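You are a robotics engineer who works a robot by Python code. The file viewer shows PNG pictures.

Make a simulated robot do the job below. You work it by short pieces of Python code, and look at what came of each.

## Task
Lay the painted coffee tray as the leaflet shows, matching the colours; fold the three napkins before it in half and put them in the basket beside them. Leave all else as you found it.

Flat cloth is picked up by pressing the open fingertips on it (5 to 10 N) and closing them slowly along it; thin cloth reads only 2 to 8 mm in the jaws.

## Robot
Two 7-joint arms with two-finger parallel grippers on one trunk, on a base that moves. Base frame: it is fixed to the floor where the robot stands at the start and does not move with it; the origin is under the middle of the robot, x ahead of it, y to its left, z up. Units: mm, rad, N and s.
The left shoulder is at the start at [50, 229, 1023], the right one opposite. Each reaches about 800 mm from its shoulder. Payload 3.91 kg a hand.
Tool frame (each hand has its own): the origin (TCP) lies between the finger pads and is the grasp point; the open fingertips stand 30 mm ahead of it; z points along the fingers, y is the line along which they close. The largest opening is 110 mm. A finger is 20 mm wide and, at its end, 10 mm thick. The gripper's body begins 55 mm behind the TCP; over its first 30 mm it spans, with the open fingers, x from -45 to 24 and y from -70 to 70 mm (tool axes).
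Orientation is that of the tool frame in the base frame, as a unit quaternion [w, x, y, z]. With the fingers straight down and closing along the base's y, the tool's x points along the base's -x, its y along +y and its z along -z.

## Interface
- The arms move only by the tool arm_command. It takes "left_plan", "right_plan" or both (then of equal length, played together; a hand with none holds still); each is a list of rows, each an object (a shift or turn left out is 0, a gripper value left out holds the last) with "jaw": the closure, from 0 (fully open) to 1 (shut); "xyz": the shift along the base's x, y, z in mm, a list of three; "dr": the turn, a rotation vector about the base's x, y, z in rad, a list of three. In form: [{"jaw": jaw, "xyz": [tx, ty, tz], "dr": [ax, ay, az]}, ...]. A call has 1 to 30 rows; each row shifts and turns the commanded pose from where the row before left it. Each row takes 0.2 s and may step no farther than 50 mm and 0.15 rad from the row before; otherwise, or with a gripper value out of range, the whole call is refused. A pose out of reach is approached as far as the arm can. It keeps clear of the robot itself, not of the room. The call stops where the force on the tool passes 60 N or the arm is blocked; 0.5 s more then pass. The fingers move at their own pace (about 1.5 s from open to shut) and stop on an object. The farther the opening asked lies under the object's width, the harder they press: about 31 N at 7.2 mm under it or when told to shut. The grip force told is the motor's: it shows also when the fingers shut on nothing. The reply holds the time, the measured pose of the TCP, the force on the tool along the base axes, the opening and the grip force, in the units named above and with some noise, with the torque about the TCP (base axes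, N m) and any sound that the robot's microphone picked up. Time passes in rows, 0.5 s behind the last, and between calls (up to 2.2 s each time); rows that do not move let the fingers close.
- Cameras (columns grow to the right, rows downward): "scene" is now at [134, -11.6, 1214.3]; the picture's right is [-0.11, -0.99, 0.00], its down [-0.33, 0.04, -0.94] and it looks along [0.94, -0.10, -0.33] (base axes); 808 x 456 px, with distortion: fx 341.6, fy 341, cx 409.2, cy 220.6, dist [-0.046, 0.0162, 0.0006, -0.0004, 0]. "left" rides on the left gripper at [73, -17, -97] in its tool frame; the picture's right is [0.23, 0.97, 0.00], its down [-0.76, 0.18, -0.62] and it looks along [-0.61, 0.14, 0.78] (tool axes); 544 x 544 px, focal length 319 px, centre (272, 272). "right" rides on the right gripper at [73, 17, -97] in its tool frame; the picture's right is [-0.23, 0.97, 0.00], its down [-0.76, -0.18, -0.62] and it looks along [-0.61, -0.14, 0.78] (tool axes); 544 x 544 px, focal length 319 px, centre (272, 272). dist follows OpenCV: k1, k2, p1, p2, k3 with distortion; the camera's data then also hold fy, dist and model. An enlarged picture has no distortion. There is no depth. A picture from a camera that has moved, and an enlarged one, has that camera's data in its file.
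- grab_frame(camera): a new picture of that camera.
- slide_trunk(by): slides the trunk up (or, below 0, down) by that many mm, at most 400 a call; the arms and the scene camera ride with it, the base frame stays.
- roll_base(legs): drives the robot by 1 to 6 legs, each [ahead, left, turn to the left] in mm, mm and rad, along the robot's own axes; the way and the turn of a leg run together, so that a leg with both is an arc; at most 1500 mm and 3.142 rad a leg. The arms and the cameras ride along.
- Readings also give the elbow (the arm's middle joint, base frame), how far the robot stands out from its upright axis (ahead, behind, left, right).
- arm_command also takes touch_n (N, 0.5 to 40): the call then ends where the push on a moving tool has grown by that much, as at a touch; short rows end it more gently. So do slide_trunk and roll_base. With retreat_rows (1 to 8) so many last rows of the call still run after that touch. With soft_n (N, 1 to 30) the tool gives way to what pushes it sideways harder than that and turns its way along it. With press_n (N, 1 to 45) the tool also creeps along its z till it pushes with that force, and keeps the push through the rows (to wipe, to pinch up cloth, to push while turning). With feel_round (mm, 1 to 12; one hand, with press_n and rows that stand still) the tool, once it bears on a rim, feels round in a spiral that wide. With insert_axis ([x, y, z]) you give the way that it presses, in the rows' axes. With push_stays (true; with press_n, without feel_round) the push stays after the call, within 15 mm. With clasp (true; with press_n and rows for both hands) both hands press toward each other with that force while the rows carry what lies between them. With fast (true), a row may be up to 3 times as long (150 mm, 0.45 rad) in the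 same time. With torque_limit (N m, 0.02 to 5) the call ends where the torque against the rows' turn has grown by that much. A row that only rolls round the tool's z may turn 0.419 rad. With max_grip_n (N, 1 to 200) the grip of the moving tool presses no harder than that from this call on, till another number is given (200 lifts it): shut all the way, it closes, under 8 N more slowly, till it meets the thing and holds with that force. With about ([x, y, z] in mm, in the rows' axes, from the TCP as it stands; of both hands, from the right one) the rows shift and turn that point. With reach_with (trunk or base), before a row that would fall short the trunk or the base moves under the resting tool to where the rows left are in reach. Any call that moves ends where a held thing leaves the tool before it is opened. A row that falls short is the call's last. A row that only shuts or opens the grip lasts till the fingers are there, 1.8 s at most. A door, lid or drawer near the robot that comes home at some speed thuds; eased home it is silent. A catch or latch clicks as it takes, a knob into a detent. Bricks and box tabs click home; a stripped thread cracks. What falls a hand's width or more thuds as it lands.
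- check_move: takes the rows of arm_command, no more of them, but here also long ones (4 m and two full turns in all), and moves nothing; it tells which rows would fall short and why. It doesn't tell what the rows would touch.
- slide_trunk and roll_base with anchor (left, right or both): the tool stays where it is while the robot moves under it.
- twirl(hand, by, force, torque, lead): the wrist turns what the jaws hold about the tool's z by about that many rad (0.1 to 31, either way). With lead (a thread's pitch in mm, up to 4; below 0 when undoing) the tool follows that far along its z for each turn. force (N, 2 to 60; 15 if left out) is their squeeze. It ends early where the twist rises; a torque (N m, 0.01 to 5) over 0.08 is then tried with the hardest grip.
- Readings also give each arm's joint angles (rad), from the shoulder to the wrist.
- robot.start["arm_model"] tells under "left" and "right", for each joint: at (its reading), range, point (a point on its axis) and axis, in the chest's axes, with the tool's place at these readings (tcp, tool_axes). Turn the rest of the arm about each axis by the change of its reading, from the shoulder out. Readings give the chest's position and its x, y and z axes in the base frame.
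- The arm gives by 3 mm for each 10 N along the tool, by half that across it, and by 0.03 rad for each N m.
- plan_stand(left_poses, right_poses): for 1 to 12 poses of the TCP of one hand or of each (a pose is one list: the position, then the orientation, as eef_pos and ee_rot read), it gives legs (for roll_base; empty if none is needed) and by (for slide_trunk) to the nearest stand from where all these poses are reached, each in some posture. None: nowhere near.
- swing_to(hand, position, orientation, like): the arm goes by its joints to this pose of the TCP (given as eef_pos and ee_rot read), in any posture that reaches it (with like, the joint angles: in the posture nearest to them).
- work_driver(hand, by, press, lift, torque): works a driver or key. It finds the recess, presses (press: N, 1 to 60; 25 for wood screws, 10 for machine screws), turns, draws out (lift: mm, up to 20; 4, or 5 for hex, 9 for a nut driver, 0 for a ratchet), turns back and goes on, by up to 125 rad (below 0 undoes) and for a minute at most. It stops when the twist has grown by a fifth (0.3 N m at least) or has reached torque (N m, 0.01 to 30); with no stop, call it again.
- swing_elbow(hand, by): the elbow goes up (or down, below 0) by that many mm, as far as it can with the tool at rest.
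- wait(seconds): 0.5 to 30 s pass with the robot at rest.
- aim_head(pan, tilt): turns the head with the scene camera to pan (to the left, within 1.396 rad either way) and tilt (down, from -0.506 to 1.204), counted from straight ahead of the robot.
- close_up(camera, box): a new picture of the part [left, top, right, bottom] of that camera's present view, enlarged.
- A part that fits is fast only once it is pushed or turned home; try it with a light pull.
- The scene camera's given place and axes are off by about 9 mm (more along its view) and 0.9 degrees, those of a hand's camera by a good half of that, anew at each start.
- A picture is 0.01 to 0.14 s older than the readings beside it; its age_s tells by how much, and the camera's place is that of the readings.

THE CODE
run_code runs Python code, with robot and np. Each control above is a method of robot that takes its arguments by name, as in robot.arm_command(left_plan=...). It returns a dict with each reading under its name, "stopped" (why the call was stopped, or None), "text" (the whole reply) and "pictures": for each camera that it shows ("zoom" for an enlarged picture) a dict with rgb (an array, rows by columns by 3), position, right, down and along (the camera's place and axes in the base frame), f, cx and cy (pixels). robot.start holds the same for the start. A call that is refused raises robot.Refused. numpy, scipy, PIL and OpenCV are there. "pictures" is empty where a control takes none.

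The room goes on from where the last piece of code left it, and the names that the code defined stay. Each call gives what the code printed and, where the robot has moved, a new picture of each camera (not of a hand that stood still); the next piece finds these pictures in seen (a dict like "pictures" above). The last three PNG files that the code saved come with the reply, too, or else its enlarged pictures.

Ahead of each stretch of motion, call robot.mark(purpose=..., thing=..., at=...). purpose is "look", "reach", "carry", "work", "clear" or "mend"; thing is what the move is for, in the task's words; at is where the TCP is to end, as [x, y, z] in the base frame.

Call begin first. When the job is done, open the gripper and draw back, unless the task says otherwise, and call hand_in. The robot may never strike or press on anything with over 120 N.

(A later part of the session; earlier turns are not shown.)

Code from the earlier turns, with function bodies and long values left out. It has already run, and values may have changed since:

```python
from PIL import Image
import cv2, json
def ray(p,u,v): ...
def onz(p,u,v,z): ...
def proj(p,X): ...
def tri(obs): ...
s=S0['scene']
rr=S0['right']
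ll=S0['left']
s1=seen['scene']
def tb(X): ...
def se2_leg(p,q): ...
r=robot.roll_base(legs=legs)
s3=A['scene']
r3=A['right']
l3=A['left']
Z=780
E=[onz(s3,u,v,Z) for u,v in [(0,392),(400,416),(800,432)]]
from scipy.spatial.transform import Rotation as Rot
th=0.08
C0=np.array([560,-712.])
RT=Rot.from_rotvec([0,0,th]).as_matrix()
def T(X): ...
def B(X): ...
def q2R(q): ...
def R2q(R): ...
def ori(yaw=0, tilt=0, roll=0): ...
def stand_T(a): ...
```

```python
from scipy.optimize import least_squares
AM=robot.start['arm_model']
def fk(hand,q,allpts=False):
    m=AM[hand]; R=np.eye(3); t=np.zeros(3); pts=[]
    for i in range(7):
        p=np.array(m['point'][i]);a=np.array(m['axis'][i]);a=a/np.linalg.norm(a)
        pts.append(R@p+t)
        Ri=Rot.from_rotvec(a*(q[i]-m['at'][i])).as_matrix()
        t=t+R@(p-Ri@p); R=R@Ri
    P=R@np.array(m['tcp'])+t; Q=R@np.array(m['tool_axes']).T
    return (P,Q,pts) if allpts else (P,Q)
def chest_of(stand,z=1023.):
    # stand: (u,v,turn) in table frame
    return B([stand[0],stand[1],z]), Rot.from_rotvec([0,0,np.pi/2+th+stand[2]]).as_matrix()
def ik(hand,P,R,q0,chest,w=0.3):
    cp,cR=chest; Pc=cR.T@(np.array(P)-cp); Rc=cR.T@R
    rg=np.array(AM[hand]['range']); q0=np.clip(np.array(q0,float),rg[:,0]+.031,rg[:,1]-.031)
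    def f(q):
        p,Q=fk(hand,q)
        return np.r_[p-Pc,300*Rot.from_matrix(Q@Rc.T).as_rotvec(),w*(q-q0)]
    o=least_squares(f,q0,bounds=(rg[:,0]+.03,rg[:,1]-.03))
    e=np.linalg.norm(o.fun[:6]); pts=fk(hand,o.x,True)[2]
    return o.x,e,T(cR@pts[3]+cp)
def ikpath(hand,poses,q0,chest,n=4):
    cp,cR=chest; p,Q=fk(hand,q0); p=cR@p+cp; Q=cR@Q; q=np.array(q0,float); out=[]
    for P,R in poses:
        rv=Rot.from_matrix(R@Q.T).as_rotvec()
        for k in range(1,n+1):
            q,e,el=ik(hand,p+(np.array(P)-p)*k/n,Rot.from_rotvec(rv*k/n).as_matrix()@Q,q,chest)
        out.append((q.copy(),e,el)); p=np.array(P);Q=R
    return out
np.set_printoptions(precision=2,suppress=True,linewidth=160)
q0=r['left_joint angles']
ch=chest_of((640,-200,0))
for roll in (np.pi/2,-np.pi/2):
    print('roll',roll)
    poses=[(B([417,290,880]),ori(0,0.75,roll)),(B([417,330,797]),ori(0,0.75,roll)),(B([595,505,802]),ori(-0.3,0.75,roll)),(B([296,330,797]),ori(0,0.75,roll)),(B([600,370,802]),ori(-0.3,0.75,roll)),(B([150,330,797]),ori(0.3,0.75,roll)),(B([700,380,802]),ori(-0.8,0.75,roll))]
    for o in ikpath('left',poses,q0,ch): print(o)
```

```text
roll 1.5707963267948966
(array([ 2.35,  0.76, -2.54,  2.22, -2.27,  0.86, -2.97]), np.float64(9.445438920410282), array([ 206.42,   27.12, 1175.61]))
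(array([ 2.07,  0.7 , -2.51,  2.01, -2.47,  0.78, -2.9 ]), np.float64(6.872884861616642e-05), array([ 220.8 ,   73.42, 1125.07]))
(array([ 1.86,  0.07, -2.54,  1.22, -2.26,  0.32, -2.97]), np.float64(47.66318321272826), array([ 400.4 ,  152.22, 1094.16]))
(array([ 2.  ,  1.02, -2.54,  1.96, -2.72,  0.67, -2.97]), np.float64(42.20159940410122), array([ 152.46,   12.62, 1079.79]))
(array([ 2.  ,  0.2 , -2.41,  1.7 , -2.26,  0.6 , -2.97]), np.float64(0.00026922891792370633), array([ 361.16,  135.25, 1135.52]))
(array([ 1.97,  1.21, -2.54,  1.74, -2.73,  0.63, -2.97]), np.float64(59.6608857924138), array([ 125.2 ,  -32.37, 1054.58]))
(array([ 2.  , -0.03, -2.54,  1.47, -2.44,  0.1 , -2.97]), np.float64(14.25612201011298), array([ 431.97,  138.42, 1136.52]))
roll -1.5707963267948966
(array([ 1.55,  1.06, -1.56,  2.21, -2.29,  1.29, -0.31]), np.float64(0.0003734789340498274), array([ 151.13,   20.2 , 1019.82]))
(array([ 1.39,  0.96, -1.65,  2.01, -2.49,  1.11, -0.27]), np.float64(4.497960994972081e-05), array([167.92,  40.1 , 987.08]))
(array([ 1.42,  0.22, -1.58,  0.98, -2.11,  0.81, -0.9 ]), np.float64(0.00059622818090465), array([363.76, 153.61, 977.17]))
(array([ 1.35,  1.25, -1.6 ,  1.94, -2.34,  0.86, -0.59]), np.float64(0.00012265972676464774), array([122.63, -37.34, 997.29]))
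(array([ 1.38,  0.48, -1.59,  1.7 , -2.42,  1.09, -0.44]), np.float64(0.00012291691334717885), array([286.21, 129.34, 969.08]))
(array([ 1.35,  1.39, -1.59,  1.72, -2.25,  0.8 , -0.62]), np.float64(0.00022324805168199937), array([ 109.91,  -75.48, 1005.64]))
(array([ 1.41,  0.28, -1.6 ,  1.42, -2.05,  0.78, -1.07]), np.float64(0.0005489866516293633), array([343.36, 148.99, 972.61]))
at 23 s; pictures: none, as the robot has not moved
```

```python
ST={'r':r}
def cur(hand):
    r=ST['r']; return np.array(r[hand+'_eef_pos'],float), q2R(r[hand+'_ee_rot'])
CMD={}
def cmdpose(hand):
    return CMD.get(hand) or cur(hand)
def brief(r):
    ST['r']=r
    for h in ('left','right'):
        R=RT.T@q2R(r[h+'_ee_rot'])
        print(h,'T',T(r[h+'_eef_pos']),'z',R[:,2],'y',R[:,1],'F',np.array(r[h+'_force'])@RT,'w',r[h+'_grip_width'],'g',r[h+'_grip_force'],'q',np.array(r[h+'_joint angles']))
    x,y,hd=r['robot x, y, heading']
    known=set(robot.start.keys())
    extra=[l for l in r['text'].split('\n') if l.split(':')[0] not in known]
    print('base',T([x,y,0])[:2],round(hd-np.pi/2-th,3),'chest z',r['chest position'][2],'t',r['time'],'stopped',r['stopped'],extra)
def dense(P0,R0,wps,blend=25.):
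    # polyline with rounded corners; wps: (P,R,jaw)
    Ps=[np.array(P0,float)]+[np.array(w[0],float) for w in wps]
    Rs=[R0]
    for w in wps: Rs.append(Rs[-1] if w[1] is None else w[1])
    n=len(wps); out=[]
    def at(i,f):
        rv=Rot.from_matrix(Rs[i+1]@Rs[i].T).as_rotvec()
        return Ps[i]+(Ps[i+1]-Ps[i])*f, Rot.from_rotvec(rv*f).as_matrix()@Rs[i]
    L=[max(np.linalg.norm(Ps[i+1]-Ps[i]),1e-6) for i in range(n)]
    b=[0]+[min(blend,L[i]*.45,L[i+1]*.45) for i in range(n-1)]+[0]
    for i in range(n):
        f0=b[i]/L[i]; f1=1-b[i+1]/L[i]
        for f in np.linspace(f0,f1,40): out.append((*at(i,f),i+f))
        if i<n-1:
            f2=b[i+1]/L[i+1]; A_=at(i,f1)[0]; C_=at(i+1,f2)[0]
            for t in np.linspace(0,1,21)[1:-1]:
                p=(1-t)**2*A_+2*t*(1-t)*Ps[i+1]+t*t*C_
                sp=(i+f1)+t*((1-f1)+f2); k=min(int(sp),n-1)
                out.append((p,at(k,sp-k)[1],sp))
    return out
def plan(hand,wps,step=40.,astep=0.125,n=None,blend=25.,jaw=None,ease=True,start=None):
    P0,R0=start if start is not None else cmdpose(hand)
    D=dense(P0,R0,wps,blend)
    c=[0.]
    for a,b in zip(D[:-1],D[1:]):
        c.append(c[-1]+max(np.linalg.norm(b[0]-a[0])/step,Rot.from_matrix(b[1]@a[1].T).magnitude()/astep)+1e-9)
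    c=np.array(c)
    N=n or max(1,int(np.ceil(c[-1]+(1.4 if ease and c[-1]>1.5 else 0))))
    wts=np.ones(N)
    if ease and N>=4: wts[0]=.55; wts[-1]=.35; wts[-2]=.75
    ts=np.cumsum(wts)/wts.sum()*c[-1]
    rows=[];p,R=np.array(P0,float),R0
    for k,t in enumerate(ts):
        j=min(max(np.searchsorted(c,t),1),len(c)-1); f=np.clip((t-c[j-1])/(c[j]-c[j-1]),0,1)
        pn=D[j-1][0]+(D[j][0]-D[j-1][0])*f
        Rn=Rot.from_rotvec(Rot.from_matrix(D[j][1]@D[j-1][1].T).as_rotvec()*f).as_matrix()@D[j-1][1]
        row={'xyz':[float(x) for x in pn-p],'dr':[float(x) for x in Rot.from_matrix(Rn@R.T).as_rotvec()]}
        if jaw is not None:
            if isinstance(jaw,dict):
                ks=[kk for kk in jaw if D[j][2]>=kk]
                if ks: row['jaw']=float(jaw[max(ks)])
            else: row['jaw']=float(jaw)
        rows.append(row);p,R=pn,Rn
    return rows,(p,R)
def go(left=None,right=None,check=True,opts={},**kw):
    W={h:w for h,w in (('left',left),('right',right)) if w}
    def kwh(h): return {k:(v[h] if isinstance(v,dict) and ('left' in v or 'right' in v) else v) for k,v in kw.items() if not (isinstance(v,dict) and ('left' in v or 'right' in v) and h not in v)}
    pl={h:plan(h,w,**kwh(h)) for h,w in W.items()}
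    N=max(len(p[0]) for p in pl.values())
    pl={h:plan(h,w,**{**kwh(h),'n':N}) for h,w in W.items()}
    args={h+'_plan':p[0] for h,p in pl.items()}
    if N>30: raise Exception('too many rows %d'%N)
    if check:
        c=robot.check_move(**args)
        if check=='only': print(N,c['text']); return
        if 'short' in c['text'] and 'no row' not in c['text'].lower() : print('CHECK:',c['text']); raise Exception('check')
    r=robot.arm_command(**args,**opts)
    for h,p in pl.items():
        if r['stopped'] is None and not opts.get('press_n') and np.linalg.norm(p[1][0]-np.array(r[h+'_eef_pos']))<8: CMD[h]=p[1]
        else: CMD.pop(h,None)
    brief(r); return r
def J(w): return float(np.clip(1-w/110.,0,1))
brief(r)
PIN=ori(0,0.75,-np.pi/2)
pr,Rr=cur('right')
Lw=[(B([330,65,885]),PIN)];Rw=[(B(T(pr)+[160,-20,0]),None)]
go(left=Lw,right=Rw,check='only')
```

```text
left T [457.72   3.23 948.7 ] z [-0.   -0.01 -1.  ] y [-1.   -0.04  0.  ] F [ 0.09 -0.11  0.3 ] w 110.0 g 0.1 q [ 1.85  0.61 -1.53  1.88 -1.28  1.7  -1.84]
right T [779.97 -31.53 988.6 ] z [ 0.    0.01 -1.  ] y [-1.   -0.03 -0.  ] F [0.  0.  0.1] w 110.0 g 0.1 q [ 2.18  0.95 -1.74  2.07 -1.11  1.69 -2.03]
base [ 577.77 -395.14] 0.029 chest z 1023.3 t 23.1 stopped None ['cut short: leg 2']
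15 every row is in reach
at 23 s; pictures: scene
```

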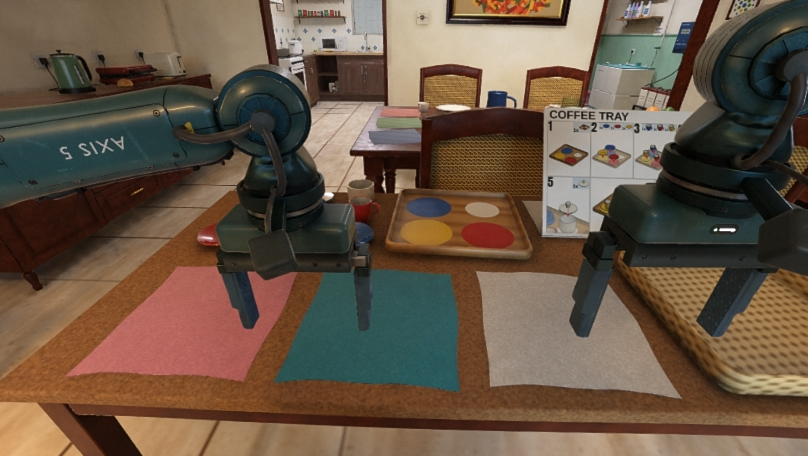

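```python
robot.mark(purpose='reach',thing='blue saucer',at=[float(x) for x in Lw[-1][0]])
r=go(left=Lw,right=Rw,jaw={'left':J(30)})
def zoom(cam,box,name=None):
    z=robot.close_up(camera=cam,box=[int(b) for b in box])['pictures']['zoom']
    if name: Image.fromarray(z['rgb']).save(name)
    return z
zl=zoom('scene',[535,100,775,255],'z1.png')
zd=zoom('scene',[185,160,405,275],'z2.png')
```

```text
left T [330.03  64.73 884.3 ] z [ 0.    0.68 -0.73] y [ 0.   -0.73 -0.68] F [0.41 0.07 0.3 ] w 30.0 g 0.1 q [ 1.59  1.15 -1.6   2.29 -2.26  1.25 -0.34]
right T [940.28 -51.71 988.4 ] z [-0.    0.01 -1.  ] y [-1.   -0.04  0.  ] F [-0.1   0.01  0.  ] w 110.0 g 0.0 q [ 2.18  1.41 -1.68  2.04 -1.25  1.95 -2.46]
base [ 577.88 -395.04] 0.029 chest z 1022.9 t 26.5 stopped None ["left joints allow a turn about the tool's z of: [2.793, -3.491]", "right joints allow a turn about the tool's z of: [5.411, -0.524]"]
at 26 s; pictures: scene, right, left, z1.png, z2.png
```

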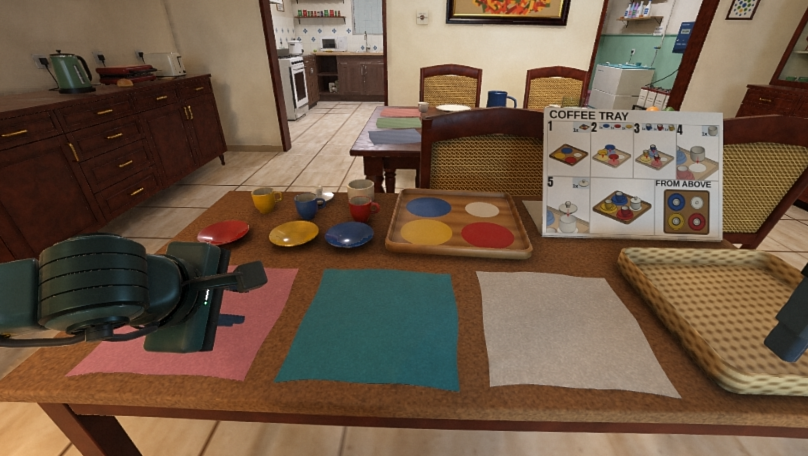

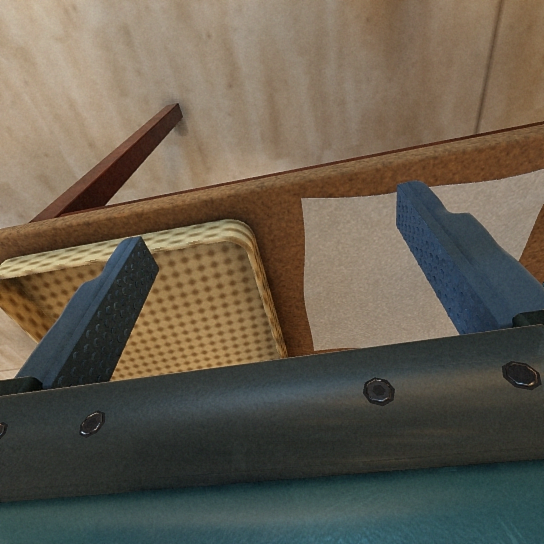

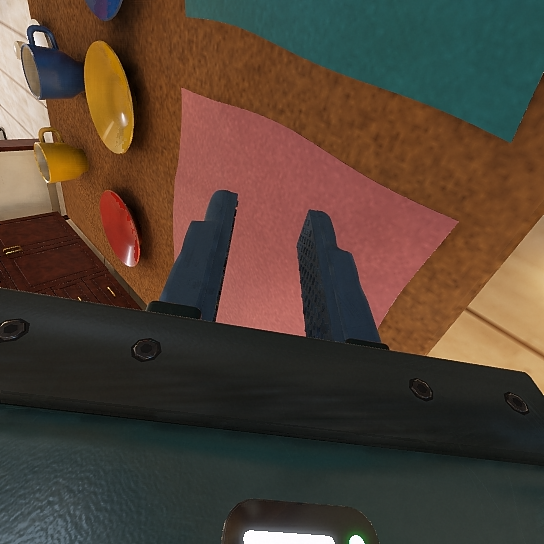

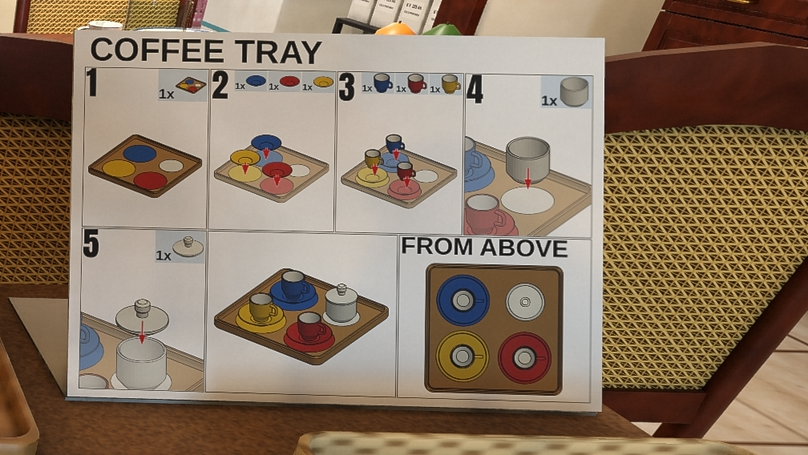

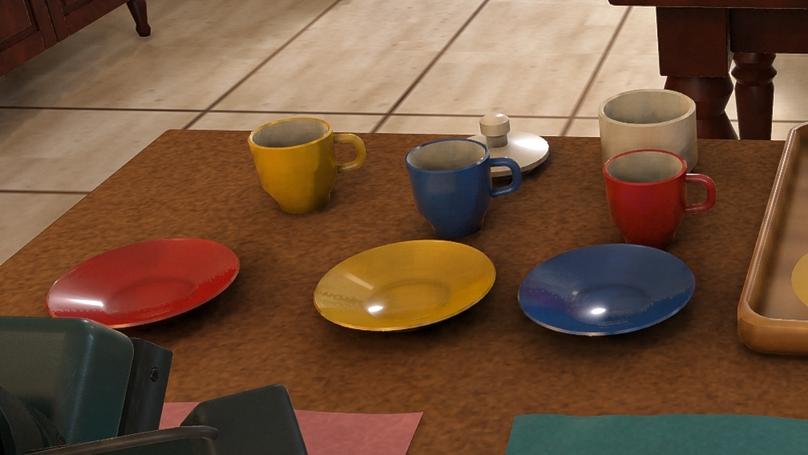

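```python
A4=dict(seen); s4=A4['scene']; l4=A4['left']; r4=A4['right']; R4=r
za=zoom('scene',[650,175,720,240],'z1.png')
zb=zoom('scene',[262,170,388,255],'z2.png')
zc=zoom('left',[10,10,180,180],'z3.png')
for z in (za,zb,zc): print(z['rgb'].shape,z['f'],z['cx'],z['cy'])
```

```text
(455, 808, 3) 2319.9 -1518.1 320.8
(455, 808, 3) 1810.8 853.5 271.3
(544, 544, 3) 1021.6 838.4 838.4
at 26 s; pictures: z1.png, z2.png, z3.png
```

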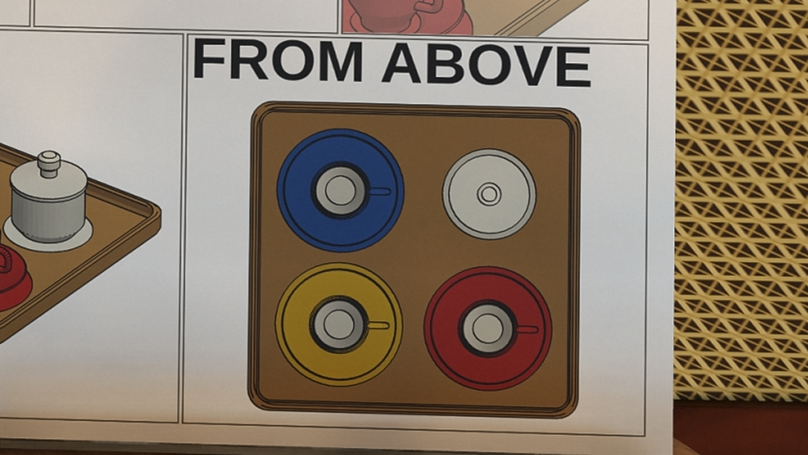

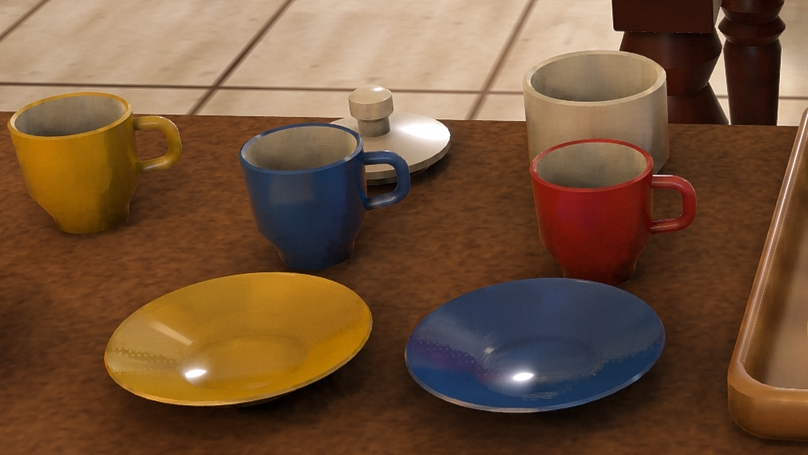

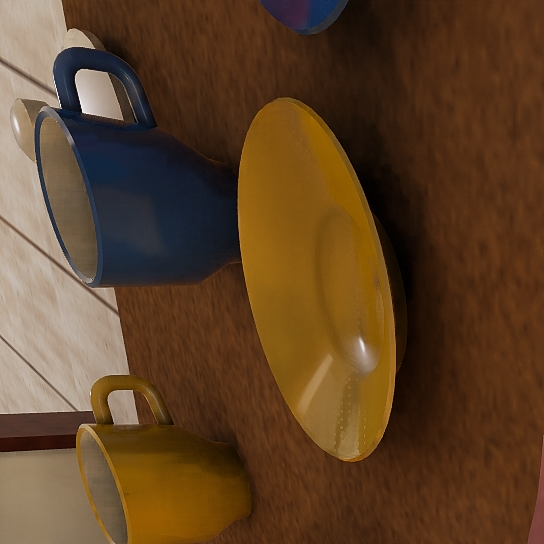

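```python
def cam_corr(p,d):
    # d: 3 shift (camera axes, mm) + 3 rot (camera axes, rad)
    M=np.array([p['right'],p['down'],p['along']],float).T
    u_,_,vt=np.linalg.svd(M);M=u_@vt
    q=dict(p); q['position']=np.array(p['position'])+M@d[:3]
    M2=M@Rot.from_rotvec(d[3:6]).as_matrix()
    q['right'],q['down'],q['along']=M2.T
    return q
def circ_pts(c,n=120):
    a=np.linspace(0,2*np.pi,n,endpoint=False)
    return B(np.stack([c[0]+c[3]*np.cos(a),c[1]+c[3]*np.sin(a),np.full(n,c[2])],1))
def poly_dist(P,pts):
    a=P;b=np.roll(P,-1,0);d=b-a;out=[]
    for x in np.array(pts,float):
        t=np.clip(((x-a)*d).sum(1)/(d*d).sum(1),0,1); e=x-(a+d*t[:,None]); k=np.argmin((e*e).sum(1))
        out.append((e[k,0]*d[k,1]-e[k,1]*d[k,0])/np.linalg.norm(d[k]))
    return np.array(out)
def corner(p,u,v,w=4):
    g=cv2.cvtColor(p['rgb'],cv2.COLOR_RGB2GRAY).astype(np.float32)
    return u,v
def crop(p,box,k,name=None,marks=()):
    im=Image.fromarray(p['rgb']).crop(box).resize(((box[2]-box[0])*k,(box[3]-box[1])*k),Image.BICUBIC)
    if name: im.save(name)
    return im
# automatic saucer outline by colour, for the yellow and blue saucers
def outline(p,seed,fn):
    hsv=cv2.cvtColor(p['rgb'],cv2.COLOR_RGB2HSV).astype(int)
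    m=fn(hsv[...,0],hsv[...,1],hsv[...,2]).astype(np.uint8)
    m=cv2.morphologyEx(m,cv2.MORPH_OPEN,np.ones((3,3),np.uint8))
    n,lab=cv2.connectedComponents(m); m=(lab==lab[seed[1],seed[0]]).astype(np.uint8)
    c=max(cv2.findContours(m,cv2.RETR_EXTERNAL,cv2.CHAIN_APPROX_NONE)[0],key=len)[:,0]
    return c
yel_s=[(104,360),(125,325),(180,290),(265,272),(335,282),(372,318),(350,360),(290,391),(205,405),(135,394)]
yel_l=[(285,97),(255,120),(239,175),(243,260),(268,355),(305,425),(350,461),(385,430),(395,370),(388,280),(362,190),(325,122)]
blu_s=[(404,356),(430,318),(490,289),(570,278),(635,294),(665,335),(640,377),(580,404),(520,412),(440,395)]
for z in (792,797,802,807):
    for nm,p,pts in (('ys',zb,yel_s),('yl',zc,yel_l),('bs',zb,blu_s)):
        o=least_squares(lambda x:poly_dist(proj(p,circ_pts([x[0],x[1],z,x[2]])),pts),[*T(onz(p,*np.mean(pts,0),z))[:2],55])
        print(z,nm,o.x,np.abs(o.fun).mean())
```

```text
792 ys [287.98 408.76  56.2 ] 0.8025607427153133
792 yl [295.12 387.74  53.15] 0.952709765106647
792 bs [418.39 407.55  55.87] 1.1899898548278238
797 ys [291.53 400.43  55.51] 0.8025607384225735
797 yl [298.21 376.95  51.63] 0.9527097525312022
797 bs [420.33 399.24  55.18] 1.1899898539832665
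802 ys [295.08 392.11  54.81] 0.8025607415108524
802 yl [301.29 366.16  50.1 ] 0.9527097587508345
802 bs [422.28 390.94  54.49] 1.1899898517420022
807 ys [298.64 383.79  54.12] 0.8025607415534692
807 yl [304.37 355.37  48.58] 0.9527097491908365
807 bs [424.22 382.63  53.8 ] 1.189989848108122
at 26 s; pictures: none, as the robot has not moved
```

```python
def refine_corner(p,u,v,rad=9):
    # two-colour split in a small window, then the tip of the smaller region
    k=6; im=p['rgb']; H,W=im.shape[:2]
    x0,y0=int(round(u))-rad,int(round(v))-rad
    pad=cv2.copyMakeBorder(im,20,20,20,20,cv2.BORDER_REPLICATE)
    w=pad[y0+20:y0+20+2*rad+1,x0+20:x0+20+2*rad+1]
    w=cv2.resize(cv2.GaussianBlur(w,(0,0),0.6),None,fx=k,fy=k,interpolation=cv2.INTER_CUBIC)
    return w,x0,y0,k
OBS={ # name: {picture: (u,v)}
 'p1':{'s3':(67,376),'s4':(67,376),'s1':(296,197)},
 'p2':{'s4':(243,381),'l3':(389,198),'l4':(459,222)},
 'p3':{'s4':(297,269),'l4':(182,88),'s':(530,279)},
 'p4':{'s3':(177,267),'s':(599,342)},
 'te1':{'s4':(275,382),'l3':(346,186),'l4':(514,141)},
 'te2':{'s4':(458,391),'l3':(40,101),'r3':(435,156),'s':(553,232)},
 'te3':{'s4':(451,274),'r3':(411,329),'s':(487,236)},
 'te4':{'s4':(324,269),'l4':(185,15),'s':(520,270)},
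 'w1':{'s4':(490,386),'r3':(389,174),'s':(544,228)},
 'w2':{'s4':(681,398),'r3':(146,207),'r4':(301,198),'s':(514,208)},
 'w3':{'s4':(606,279),'r3':(208,353),'r4':(313,350),'s':(459,210)},
 'w4':{'s4':(476,271),'r3':(372,340),'s':(477,231)}}
PICS=dict(s=s,s1=s1,s3=s3,s4=s4,l3=l3,l4=l4,r3=r3,r4=r4)
from PIL import ImageDraw
def mosaic(items,name,rad=9,cols=9):
    tiles=[]
    for nm,pn,(u,v) in items:
        w,x0,y0,k=refine_corner(PICS[pn],u,v,rad)
        im=Image.fromarray(w).resize((152,152),Image.BICUBIC); d=ImageDraw.Draw(im); kk=152/(2*rad+1)
        cx,cy=(u-x0+.5)*kk,(v-y0+.5)*kk
        d.ellipse([cx-2,cy-2,cx+2,cy+2],fill=(0,255,0)); d.text((2,2),nm+' '+pn,fill=(255,255,255)); tiles.append(im)
    M=Image.new('RGB',(cols*154,((len(tiles)-1)//cols+1)*154))
    for i,t in enumerate(tiles): M.paste(t,(i%cols*154,i//cols*154))
    M.save(name)
mosaic([(n,pn,uv) for n,o in OBS.items() for pn,uv in o.items()],'m.png')
```

```text
at 26 s; pictures: m.png
```

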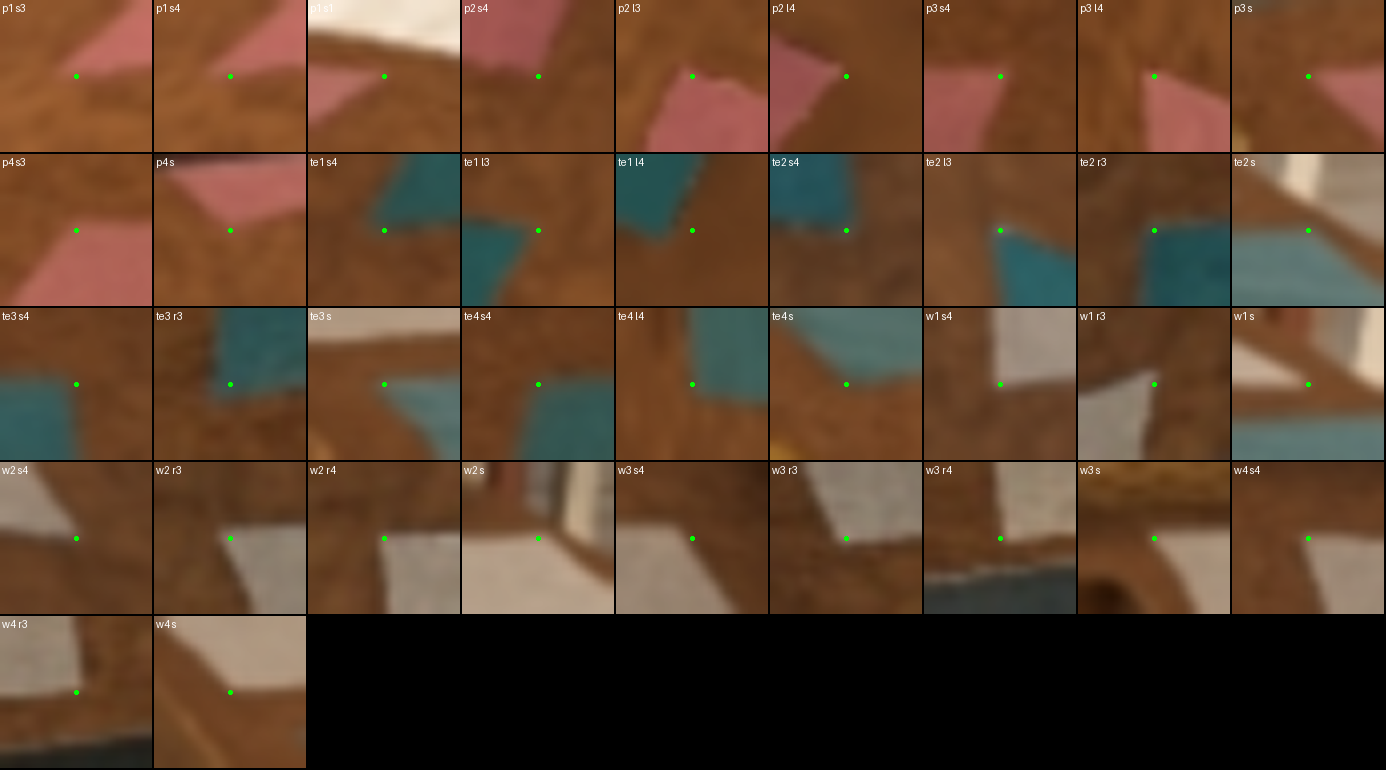

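```python
corr=[(-2.7,-.4),(-3,-.3),(.5,-.6),(.9,.5),(-1.1,-1.2),(-.2,-1),(1.4,-1.1),(-1.4,-.9),(0,-.4),(0,-1),(-.1,0),(-2,-.5),(-.7,-.6),(-3.5,1.6),(1.2,-.2),(-1.1,-.6),(-1,-.6),(.1,-.2),(-.6,-.4),(-2.1,2.1),(-.6,-.4),(-.4,-.5),(.2,1.7),(.2,.2),(-.7,.4),(.2,-1.7),(.2,.2),(.4,0),(-1.5,-1.4),(-.6,-.6),(1.4,-.1),(-1.5,-1.4),(-.7,.7),(.6,.5),(-.7,-.7),(-.6,-.4),(1,-.5),(.1,-.4)]
items=[(n,pn,uv) for n,o in OBS.items() for pn,uv in o.items()]
PO=[(n,pn,(uv[0]+c[0]+.5,uv[1]+c[1]+.5)) for (n,pn,uv),c in zip(items,corr)]
def tool2base(r,hand,X): return np.array(r[hand+'_eef_pos'])+np.atleast_2d(X)@q2R(r[hand+'_ee_rot']).T
R0_=robot.start
for hand,p,rr_ in (('left',ll,R0_),('right',rr,R0_),('left',l4,R4)):
    w=rr_[hand+'_grip_width']/2
    print(hand,proj(p,tool2base(rr_,hand,[[10,-w,30],[-10,-w,30],[10,w,30],[-10,w,30]])).round(1).tolist())
zf1=zoom('left',[190,170,350,290],'z1.png')
zf2=zoom('right',[100,215,180,295],'z2.png')
zf3=zoom('right',[375,160,455,240],'z3.png')
for z,hand in ((zf1,'left'),(zf2,'right'),(zf3,'right')):
    w=R4[hand+'_grip_width']/2
    print(hand,proj(z,tool2base(R4,hand,[[10,-w,30],[-10,-w,30],[10,w,30],[-10,w,30]])).round(1).tolist())
```

```text
left [[147.2, 181.7], [147.6, 223.0], [392.0, 233.9], [373.7, 267.2]]
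right [[151.5, 233.3], [169.7, 266.7], [396.4, 181.6], [396.0, 223.0]]
left [[243.5, 201.5], [236.1, 239.9], [310.4, 215.6], [297.9, 251.8]]
left [[181.8, 175.2], [156.7, 305.7], [409.3, 222.9], [367.0, 346.0]]
right [[349.2, 122.2], [473.9, 350.1], [2019.0, -234.0], [2016.6, 49.0]]
right [[-1520.8, 496.2], [-1396.1, 724.1], [149.0, 140.0], [146.6, 423.0]]
at 26 s; pictures: z1.png, z2.png, z3.png
```

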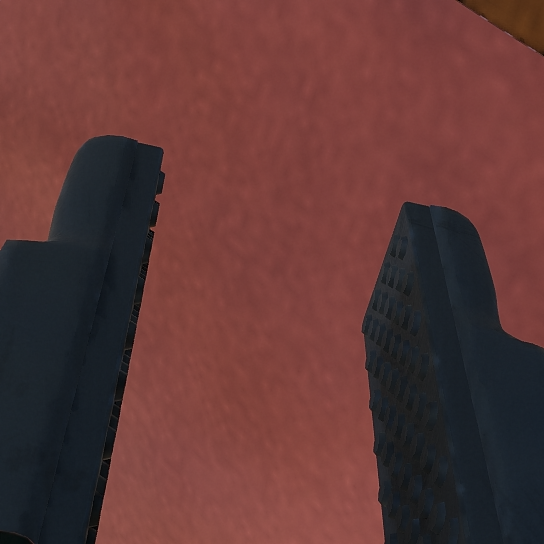

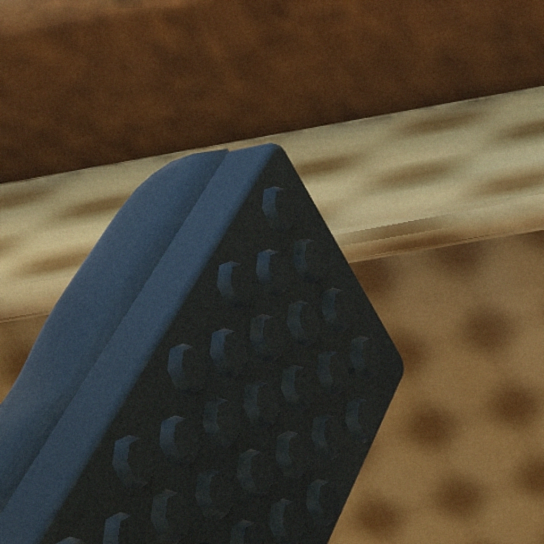

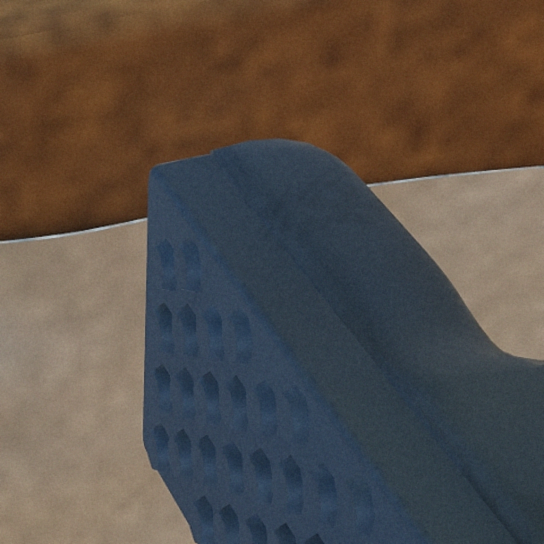

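```python
PICS.update(zb=zb,zc=zc,zd=zd,zf1=zf1,zf2=zf2,zf3=zf3)
CAMOF=dict(s='scene',s1='scene',s3='scene',s4='scene',zb='scene',zd='scene',l3='left',l4='left',zc='left',zf1='left',r3='right',r4='right',zf2='right',zf3='right')
GRP=dict(s='A',s1='A',s3='B',s4='B',zb='B',zd='B',l3='l3',l4='l4',zc='l4',r3='r3',r4='r4')
PICS['l0']=ll;CAMOF['l0']='left'
FING=[('zf1',R4,'left',[10,-15.6,30],(164,148)),('zf1',R4,'left',[10,15.6,30],(405,201)),('zf1',R4,'left',[-10,15.6,30],(362,328)),
      ('zf2',R4,'right',[10,-55.6,30],(279,141)),('zf2',R4,'right',[-10,-55.6,30],(406,374)),('zf3',R4,'right',[10,55.6,30],(150,166)),('zf3',R4,'right',[-10,55.6,30],(143,448)),
      ('l0',R0_,'left',[10,-55.6,30],(141.5,172.5)),('l0',R0_,'left',[10,55.6,30],(391,229)),('l0',R0_,'left',[-10,55.6,30],(375,262))]
CO=[('ys','zb',yel_s),('ys','zc',yel_l),('bs','zb',blu_s),
    ('bc','zb',[(238,155),(255,135),(300,123),(345,126),(363,141),(345,161),(300,172),(255,170)]),
    ('bc','zc',[(46,106),(35,135),(42,195),(65,255),(92,287),(102,265),(95,200),(74,138)]),
    ('yc','zb',[(8,124),(25,103),(75,92),(120,96),(132,109),(112,127),(70,137),(25,136)]),
    ('yc','zc',[(82,424),(76,445),(84,490),(127,520),(117,475),(100,440)])]
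CIRC0=dict(ys=[295,390,798,54],bs=[420,390,798,54],bc=[312,490,838,28],yc=[182,521,838,28])
def bundle(PO,CO,CIRC0,FING,gsig={},extra=None):
    pn=sorted({o[0] for o in PO}); cn=list(CIRC0); gs=sorted(set(GRP.values())-{'B'})
    x0=[np.zeros(18),np.zeros(6*len(gs)),[781.]]
    for n in pn:
        o=[o for o in PO if o[0]==n][0]; x0.append(T(onz(PICS[o[1]],*o[2],781))[:2])
    for n in cn: x0.append(CIRC0[n])
    x0=np.concatenate(x0).astype(float)
    def un(x):
        cams={c:x[6*i:6*i+6]*[1,1,1,.001,.001,.001] for i,c in enumerate(('scene','left','right'))};k=18
        g={n:x[k+6*i:k+6*i+6] for i,n in enumerate(gs)};k+=6*len(gs)
        z=x[k];k+=1
        pts={n:x[k+2*i:k+2*i+2] for i,n in enumerate(pn)};k+=2*len(pn)
        cs={n:x[k+4*i:k+4*i+4] for i,n in enumerate(cn)}
        return cams,g,z,pts,cs
    def pic(n,cams,g):
        q=cam_corr(PICS[n],cams[CAMOF[n]]); gg=g.get(GRP.get(n))
        if gg is not None:
            q['position']=q['position']+gg[:3]; Rg=Rot.from_rotvec(gg[3:]*.001).as_matrix()
            for k in ('right','down','along'): q[k]=Rg@q[k]
        return q
    used={o[1] for o in PO}|{o[1] for o in CO}
    def f(x,show=False):
        cams,g,z,pts,cs=un(x); P={n:pic(n,cams,g) for n in used}; res=[]
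        for n,p,uv in PO:
            e=(proj(P[p],B([*pts[n],z]))[0]-uv)/(0.6*max(1,PICS[p]['f']/700)); res.append(e)
            if show and np.abs(e).max()>2: print(n,p,e)
        for n,p,pp in CO:
            e=poly_dist(proj(P[p],circ_pts(cs[n],60)),pp)/1.8; res.append(e)
            if show: print(n,p,np.abs(e).mean().round(2))
        for p,rr_,h,X,uv in FING:
            q=cam_corr(PICS[p],cams[CAMOF[p]]); e=(proj(q,tool2base(rr_,h,X))[0]-uv)/(1.5*PICS[p]['f']/319); res.append(e)
            if show and np.abs(e).max()>1.5: print('f',p,e)
        res.append(x[0:6]/[4,4,7,9,9,9]); res.append(x[6:18]/([2.5,2.5,4,5,5,5]*2))
        for n in gs: res.append(g[n]/gsig.get(n,[2,2,2,3,3,3]))
        if extra: res.append(np.array(extra(cams,g,z,pts,cs)))
        return np.concatenate(res)
    o=least_squares(f,x0,loss='soft_l1',max_nfev=30); f(o.x,True)
    return un(o.x),pic
import time;t0=time.time()
(cams,g,zt,pts,cs),picf=bundle(PO,CO,CIRC0,FING,gsig={'A':[6,6,1,1,1,5]},extra=lambda cams,g,z,pts,cs:[(cs['ys'][2]-cs['bs'][2])*3,(cs['ys'][3]-cs['bs'][3])*3,(cs['bc'][2]-cs['yc'][2])*3,(cs['bc'][3]-cs['yc'][3])*3])
print(time.time()-t0)
for c in cams: print(c,cams[c][:3],np.degrees(cams[c][3:]))
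print(g);print(zt);print(pts);print(cs)
```

```text
ys zb 0.39
ys zc 0.41
bs zb 0.66
bc zb 0.22
bc zc 0.48
yc zb 0.38
yc zc 0.62
10.41587209701538
scene [-1.52  3.54 11.35] [-0.17 -0.25 -0.55]
left [1.68 3.16 1.36] [ 0.15 -0.12 -0.3 ]
right [ 2.54 -1.89  4.3 ] [ 0.1   0.02 -0.36]
{'A': array([-4.76, -0.37,  0.14, -0.11, -0.33, -1.34]), 'l3': array([ 1.07,  0.55, -0.45,  0.22, -0.5 , -0.8 ]), 'l4': array([ 1.4 , -0.25,  1.97,  2.1 , -1.36, -0.1 ]), 'r3': array([-0.59,  0.79,  0.19,  0.25, -0.59,  0.59]), 'r4': array([ 0.03, -0.24, -0.5 , -0.67, -0.04, -0.21])}
777.4211767082218
{'p1': array([91.14, 21.37]), 'p2': array([342.09,  27.44]), 'p3': array([336.78, 281.45]), 'p4': array([ 87.57, 274.56]), 'te1': array([383.38,  27.95]), 'te2': array([632.62,  26.29]), 'te3': array([637.56, 277.21]), 'te4': array([387.3 , 280.91]), 'w1': array([673.44,  34.79]), 'w2': array([922.81,  23.56]), 'w3': array([936.66, 275.15]), 'w4': array([687.6 , 288.05])}
{'ys': array([292.28, 392.29, 792.54,  54.3 ]), 'bs': array([418.28, 393.69, 792.53,  54.25]), 'bc': array([289.19, 503.08, 828.75,  28.32]), 'yc': array([166.09, 534.81, 828.75,  28.27])}
at 26 s; pictures: none, as the robot has not moved
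```

```python
def C(p,cam): return cam_corr(p,cams[cam])
S4=C(s4,'scene')
for n,(u,v,z) in dict(t_blue=(428.5,207,782),t_yel=(426.5,232,782),t_red=(487.5,235,782),t_wh=(482,210,782),rs=(223,232,792.5),rc=(361,202,829),bowl=(361,184,829),lid=(324,196,787),
      trayFL=(386,244,797),trayFR=(532,250,797),trayBL=(401,189,797),trayBR=(511,193,797)).items():
    print(n,T(onz(S4,u,v,z)))
def O(hd,tl): return ori(np.radians(hd),np.radians(tl),np.pi)
def tcp_for(P,hd,tl,d=22): return B(P)-O(hd,tl)[:,2]*d
tests=[('bs',[418,394,792],20,25),('bspot',[603,567,797],-20,25),('rs',[125,395,792],20,25),('rspot',[739,424,797],-35,25),('ys',[292,392,792],10,25),('yspot',[596,433,797],-25,25),
 ('bc',[289,503,812],-20,25),('bspot',[603,567,822],-45,25),('rc',[440,490,812],-45,25),('rspot',[739,424,822],-45,25),('yc',[166,535,812],-15,25),('yspot',[596,433,822],-45,25),
 ('bowl',[420,595,810],0,25),('wspot',[746,553,815],-30,25),('lid',[295,605,805],10,25),('wspot',[746,553,860],-30,25)]
for st in ((600,-180,-0.7),(600,-220,-0.9)):
    ch=chest_of(st); print(st,'shoulder',T(ch[0]+ch[1]@[50,229,0]))
    out=ikpath('left',[(tcp_for(P,h,t),O(h,t)) for n,P,h,t in tests],R4['left_joint angles'],ch,n=3)
    for t_,o in zip(tests,out): print(t_[0],o[0],round(o[1],1),o[2])
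```

```text
t_blue [597.33 557.99 782.  ]
t_yel [591.11 427.34 782.  ]
t_red [731.48 420.51 782.  ]
t_wh [737.74 547.61 782.  ]
rs [128.45 387.   792.5 ]
rc [431.87 482.69 829.  ]
bowl [413.75 594.26 829.  ]
lid [305.45 602.64 787.  ]
trayFL [504.73 348.31 797.  ]
trayFR [808.82 339.33 797.  ]
trayBL [519.37 639.24 797.  ]
trayBR [829.69 628.37 797.  ]
(600, -180, -0.7) shoulder [ 457.06    5.77 1023.  ]
bs [ 1.52  1.8  -1.67  2.22 -2.09  1.41  1.53] 0.0 [ 189.19  163.11 1023.5 ]
bspot [ 1.53  1.15 -1.62  1.4  -1.84  1.13  0.68] 0.0 [ 340.29  293.56 1015.78]
rs [ 1.53  2.31 -1.69  1.71 -1.78  1.03  0.52] 0.0 [ 146.55   13.61 1028.53]
rspot [ 1.55  0.98 -1.64  1.77 -1.96  1.22  0.97] 0.0 [ 391.1   309.28 1016.69]
ys [ 1.51  2.19 -1.68  2.11 -1.96  1.13  0.9 ] 0.0 [ 149.93   51.94 1030.16]
yspot [ 1.54  1.39 -1.65  2.   -1.98  1.21  0.96] 0.0 [ 274.4   257.03 1019.11]
bc [ 1.61  1.92 -1.65  1.58 -1.59  1.09  0.01] 0.0 [ 172.78  130.98 1018.39]
bspot [ 1.6   1.19 -1.63  1.33 -1.58  1.1   0.06] 0.0 [ 329.45  289.   1025.05]
rc [ 1.59  1.73 -1.65  1.72 -1.54  1.08 -0.11] 0.0 [ 201.73  182.73 1020.92]
rspot [ 1.6   1.01 -1.64  1.77 -1.85  1.19  0.73] 0.0 [ 380.19  306.74 1027.63]
yc [ 1.7   1.85 -1.7   1.08 -1.45  1.14 -0.36] 0.0 [ 182.44  150.55 1011.43]
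yspot [ 1.66  1.45 -1.7   1.97 -1.77  1.14  0.47] 0.0 [ 259.19  245.26 1025.47]
bowl [ 1.64  1.43 -1.71  1.35 -1.81  1.15  0.68] 0.0 [ 264.14  249.27 1024.16]
wspot [ 1.6   0.8  -1.68  1.18 -1.76  1.13  0.62] 0.0 [ 447.02  316.23 1027.97]
lid [ 1.61  1.55 -1.71  1.16 -1.76  1.11  0.55] 0.0 [ 238.    226.04 1021.48]
wspot [ 1.67  0.8  -1.64  1.17 -1.75  1.23  0.59] 0.0 [ 446.72  315.58 1043.49]
(600, -220, -0.9) shoulder [ 496.82   -9.54 1023.  ]
bs [ 0.87  2.12 -1.3   2.15 -1.95  1.03  1.55] 0.0 [ 242.33  139.26 1121.01]
bspot [ 1.04  1.39 -1.05  1.36 -1.88  1.17  0.54] 0.0 [361.41 268.71 995.6 ]
rs [ 1.27  2.42 -1.75  1.52 -1.47  0.79  0.37] 0.0 [ 195.14   30.52 1085.43]
rspot [ 1.37  1.29 -1.44  1.81 -1.97  1.23  0.87] 0.0 [ 395.    283.4  1004.77]
ys [ 1.37  2.39 -1.67  1.98 -1.84  0.97  0.79] 0.0 [ 192.46   37.66 1063.63]
yspot [ 1.4   1.7  -1.53  1.98 -1.92  1.14  0.84] 0.0 [ 289.66  221.94 1027.05]
bc [ 1.54  2.1  -1.62  1.41 -1.48  1.06 -0.16] 0.0 [ 215.43  122.08 1026.09]
bspot [ 1.55  1.44 -1.57  1.27 -1.54  1.11 -0.06] 0.0 [ 354.74  266.73 1021.57]
rc [ 1.55  1.95 -1.62  1.6  -1.45  1.08 -0.27] 0.0 [ 237.2   161.08 1024.16]
rspot [ 1.56  1.33 -1.59  1.8  -1.83  1.19  0.63] 0.0 [ 385.95  280.67 1021.66]
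yc [ 1.75  1.95 -1.66  0.78 -1.44  1.2  -0.57] 0.0 [ 239.73  163.89 1004.6 ]
yspot [ 1.67  1.75 -1.68  1.93 -1.73  1.15  0.32] 0.0 [ 277.61  210.52 1017.36]
bowl [ 1.65  1.65 -1.71  1.23 -1.77  1.13  0.53] 0.0 [ 299.62  230.5  1019.82]
wspot [ 1.62  1.09 -1.7   1.2  -1.74  1.12  0.54] 0.0 [ 458.82  298.76 1027.76]
lid [ 1.64  1.71 -1.72  0.96 -1.68  1.09  0.37] 0.0 [ 285.3   217.96 1018.39]
wspot [ 1.68  1.09 -1.64  1.19 -1.74  1.23  0.52] 0.0 [ 458.6   298.34 1039.19]
at 26 s; pictures: none, as the robot has not moved
```

```python
def pose7(P,R): return [*map(float,P),*R2q(R)]
for tl in (25,15,5):
    ps=[pose7(tcp_for(P,h,tl),O(h,tl)) for n,P,h,t in [tests[i] for i in (0,1,2,3,10,12,13,14,15)]]
    a=robot.plan_stand(left_poses=ps)
    print(tl,a['text'].replace('\n',' '), stand_T(a) if a.get('legs') is not None else None)
    a=robot.plan_stand(left_poses=ps,right_poses=[pose7(B([1100,-120,960]),ori(-0.7,0))])
    print(tl,'both',a['text'].replace('\n',' '), stand_T(a) if a.get('legs') is not None else None)
```

```text
25 legs: [[225.0, 225.0, 0.0], [0.0, 0.0, -1.571]] by: -200.0 (array([ 346.4 , -176.71]), -1.54, -200.0)
25 both legs: [[150.0, 75.0, 0.0], [0.0, 0.0, -1.047]] by: 0.0 (array([ 498.53, -247.3 ]), -1.02, 0.0)
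15 legs: None by: None None
15 both legs: None by: None None
5 legs: None by: None None
5 both legs: None by: None None
at 26 s; pictures: scene
```

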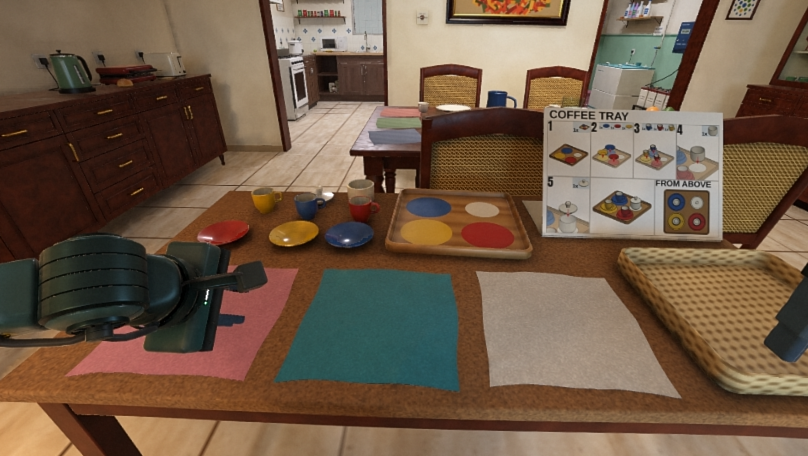

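```python
for st in ((550,-240,-1.0),):
    ch=chest_of(st); print(st,'shoulder',T(ch[0]+ch[1]@[50,229,0]))
    out=ikpath('left',[(tcp_for(P,h,28),O(h,28)) for n,P,h,t in tests],R4['left_joint angles'],ch,n=3)
    for t_,o in zip(tests,out): print(t_[0],o[0],round(o[1],1),o[2])
zg=zoom('scene',[375,175,545,270],'z1.png')
zh=zoom('scene',[190,180,290,255],'z2.png')
```

```text
(550, -240, -1.0) shoulder [ 468.34  -20.29 1023.  ]
bs [ 0.74  2.13 -1.25  2.15 -2.01  1.    1.72] 0.0 [ 240.1   157.01 1136.94]
bspot [ 0.93  1.42 -0.95  1.33 -1.92  1.12  0.59] 0.0 [351.47 266.24 995.56]
rs [ 1.18  2.5  -1.8   1.63 -1.53  0.66  0.54] 0.0 [ 174.13   30.62 1108.77]
rspot [ 1.33  1.32 -1.41  1.75 -2.02  1.19  0.9 ] 0.0 [ 388.61  279.32 1003.27]
ys [ 1.32  2.43 -1.68  2.03 -1.94  0.92  0.96] 0.0 [ 169.4    45.93 1075.54]
yspot [ 1.36  1.72 -1.51  1.95 -1.99  1.1   0.92] 0.0 [ 280.27  226.89 1029.54]
bc [ 1.52  2.18 -1.64  1.46 -1.49  0.98 -0.08] 0.0 [ 190.01  117.54 1029.65]
bspot [ 1.53  1.48 -1.57  1.23 -1.54  1.04 -0.04] 0.0 [ 342.75  263.85 1021.03]
rc [ 1.53  2.01 -1.63  1.61 -1.46  1.   -0.22] 0.0 [ 216.87  162.1  1026.02]
rspot [ 1.54  1.36 -1.58  1.74 -1.88  1.14  0.66] 0.0 [ 378.14  276.98 1020.49]
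yc [ 1.74  2.08 -1.65  0.92 -1.47  1.13 -0.47] 0.0 [206.83 145.71 999.25]
yspot [ 1.66  1.78 -1.69  1.9  -1.77  1.09  0.38] 0.0 [ 264.41  213.98 1016.32]
bowl [ 1.65  1.7  -1.72  1.25 -1.83  1.09  0.62] 0.0 [ 282.78  228.82 1018.35]
wspot [ 1.61  1.11 -1.7   1.12 -1.76  1.06  0.56] 0.0 [ 454.23  290.04 1025.99]
lid [ 1.63  1.79 -1.72  1.03 -1.75  1.04  0.48] 0.0 [ 261.76  211.66 1016.87]
wspot [ 1.67  1.11 -1.64  1.12 -1.78  1.17  0.53] 0.0 [ 453.53  289.73 1036.56]
at 26 s; pictures: z1.png, z2.png
```

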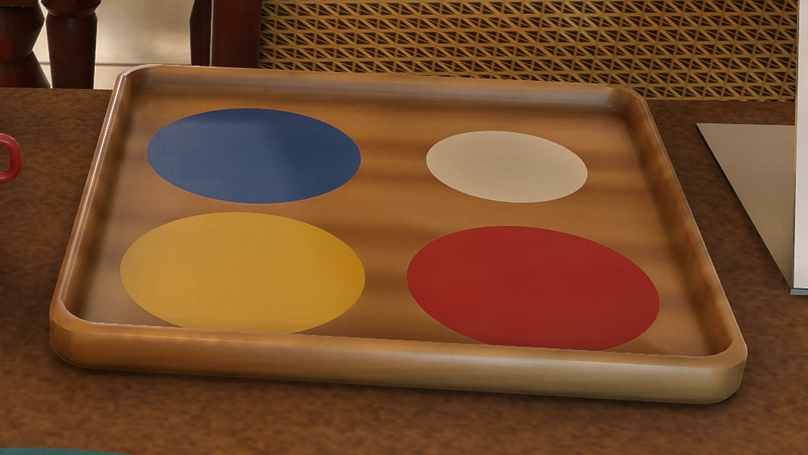

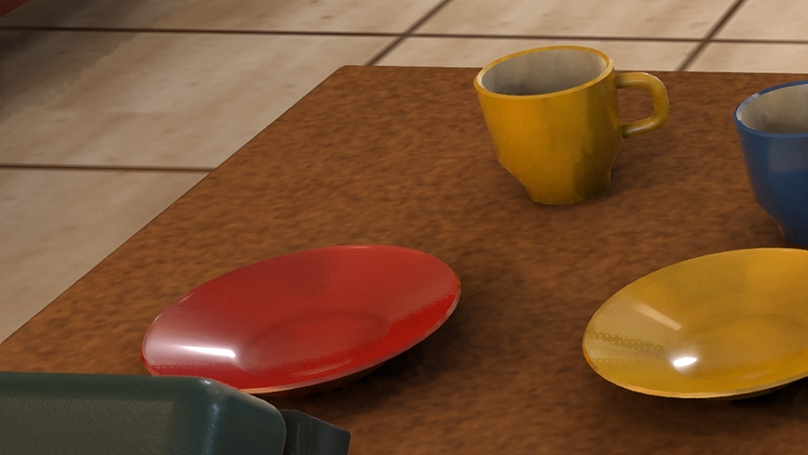

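```python
def fitc(p,pts,z,R=None,init=None):
    c0=init if init is not None else T(onz(p,*np.mean(pts,0),z))[:2]
    if R is None:
        r0=np.mean([np.linalg.norm(T(onz(p,*q,z))[:2]-c0) for q in pts])
        o=least_squares(lambda x:poly_dist(proj(p,circ_pts([x[0],x[1],z,x[2]])),pts),[*c0,r0]); c=[o.x[0],o.x[1],z,o.x[2]]
    else:
        o=least_squares(lambda x:poly_dist(proj(p,circ_pts([x[0],x[1],x[2],R])),pts),[*c0,z]); c=[*o.x,R]
    return np.array(c),round(float(np.abs(o.fun).mean()),2)
ZG=C(zg,'scene');ZH=C(zh,'scene');ZB=C(zb,'scene')
SP={}
for n,pp in dict(blue=[(147,153),(180,120),(250,108),(325,122),(361,157),(330,190),(255,203),(180,190)],
   white=[(426,160),(450,137),(495,131),(560,144),(588,174),(565,197),(520,203),(455,190)],
   yellow=[(120,272),(155,230),(240,212),(325,230),(365,276),(335,317),(150,313)],
   red=[(407,272),(440,237),(510,226),(610,249),(660,302),(635,340),(440,323)]).items():
    SP[n]=fitc(ZG,pp,782)[0];print(n,fitc(ZG,pp,782))
print('rs',fitc(ZH,[(141,352),(170,303),(250,263),(360,245),(430,255),(462,288),(430,335),(350,377),(270,394)],792.5))
print('rc',fitc(ZB,[(530,167),(545,148),(595,139),(640,147),(654,164),(635,184),(590,193),(545,185)],828.7))
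print('bowl',fitc(ZB,[(523,78),(545,57),(598,50),(650,57),(667,75),(650,97),(595,106),(540,98)],828.7))
x,y,hd=ST['r']['robot x, y, heading']
tgt=B([560,-238,0]); leg=se2_leg([x,y,hd],[tgt[0],tgt[1],np.pi/2+th-0.95]); print(leg)
robot.mark(purpose='reach',thing='blue saucer',at=[float(v) for v in B([776,238,884])])
r=robot.roll_base(legs=[leg]); CMD.clear(); brief(r)
r=robot.aim_head(pan=1.0,tilt=0.6); brief(r)
```

```text
blue (array([597.72, 559.78, 782.  ,  60.17]), 0.65)
white (array([738.53, 551.44, 782.  ,  44.43]), 0.23)
yellow (array([590.65, 429.57, 782.  ,  60.18]), 0.55)
red (array([731.33, 421.19, 782.  ,  60.46]), 0.4)
rs (array([129.53, 387.17, 792.5 ,  54.89]), 1.45)
rc (array([427.83, 491.1 , 828.7 ,  28.58]), 0.75)
bowl (array([412.52, 594.52, 828.7 ,  37.04]), 0.99)
[138.20454624418647, 89.31829021313547, -0.9792036732051033]
left T [802.52 227.19 884.6 ] z [ 0.57  0.38 -0.73] y [-0.61 -0.41 -0.68] F [ 0.14 -0.71  0.6 ] w 30.0 g 0.0 q [ 1.6   1.15 -1.6   2.29 -2.26  1.25 -0.35]
right T [1049.05 -342.93  988.6 ] z [ 0.01  0.   -1.  ] y [-0.59  0.81 -0.  ] F [-0.12 -0.19  0.  ] w 110.0 g 0.0 q [ 2.18  1.41 -1.68  2.04 -1.25  1.95 -2.46]
base [ 564.83 -237.5 ] -0.947 chest z 1023.2 t 29.4 stopped None []
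left T [802.75 227.48 884.4 ] z [ 0.57  0.38 -0.73] y [-0.61 -0.41 -0.68] F [ 0.15 -0.61  0.6 ] w 30.0 g 0.0 q [ 1.6   1.15 -1.6   2.29 -2.26  1.25 -0.35]
right T [1049.16 -342.84  988.5 ] z [ 0.01  0.   -1.  ] y [-0.59  0.81 -0.  ] F [-0.11 -0.09  0.1 ] w 110.0 g 0.0 q [ 2.18  1.41 -1.68  2.04 -1.25  1.95 -2.46]
base [ 564.83 -237.4 ] -0.947 chest z 1023.2 t 31.1 stopped None []
at 31 s; pictures: scene, right, left
```

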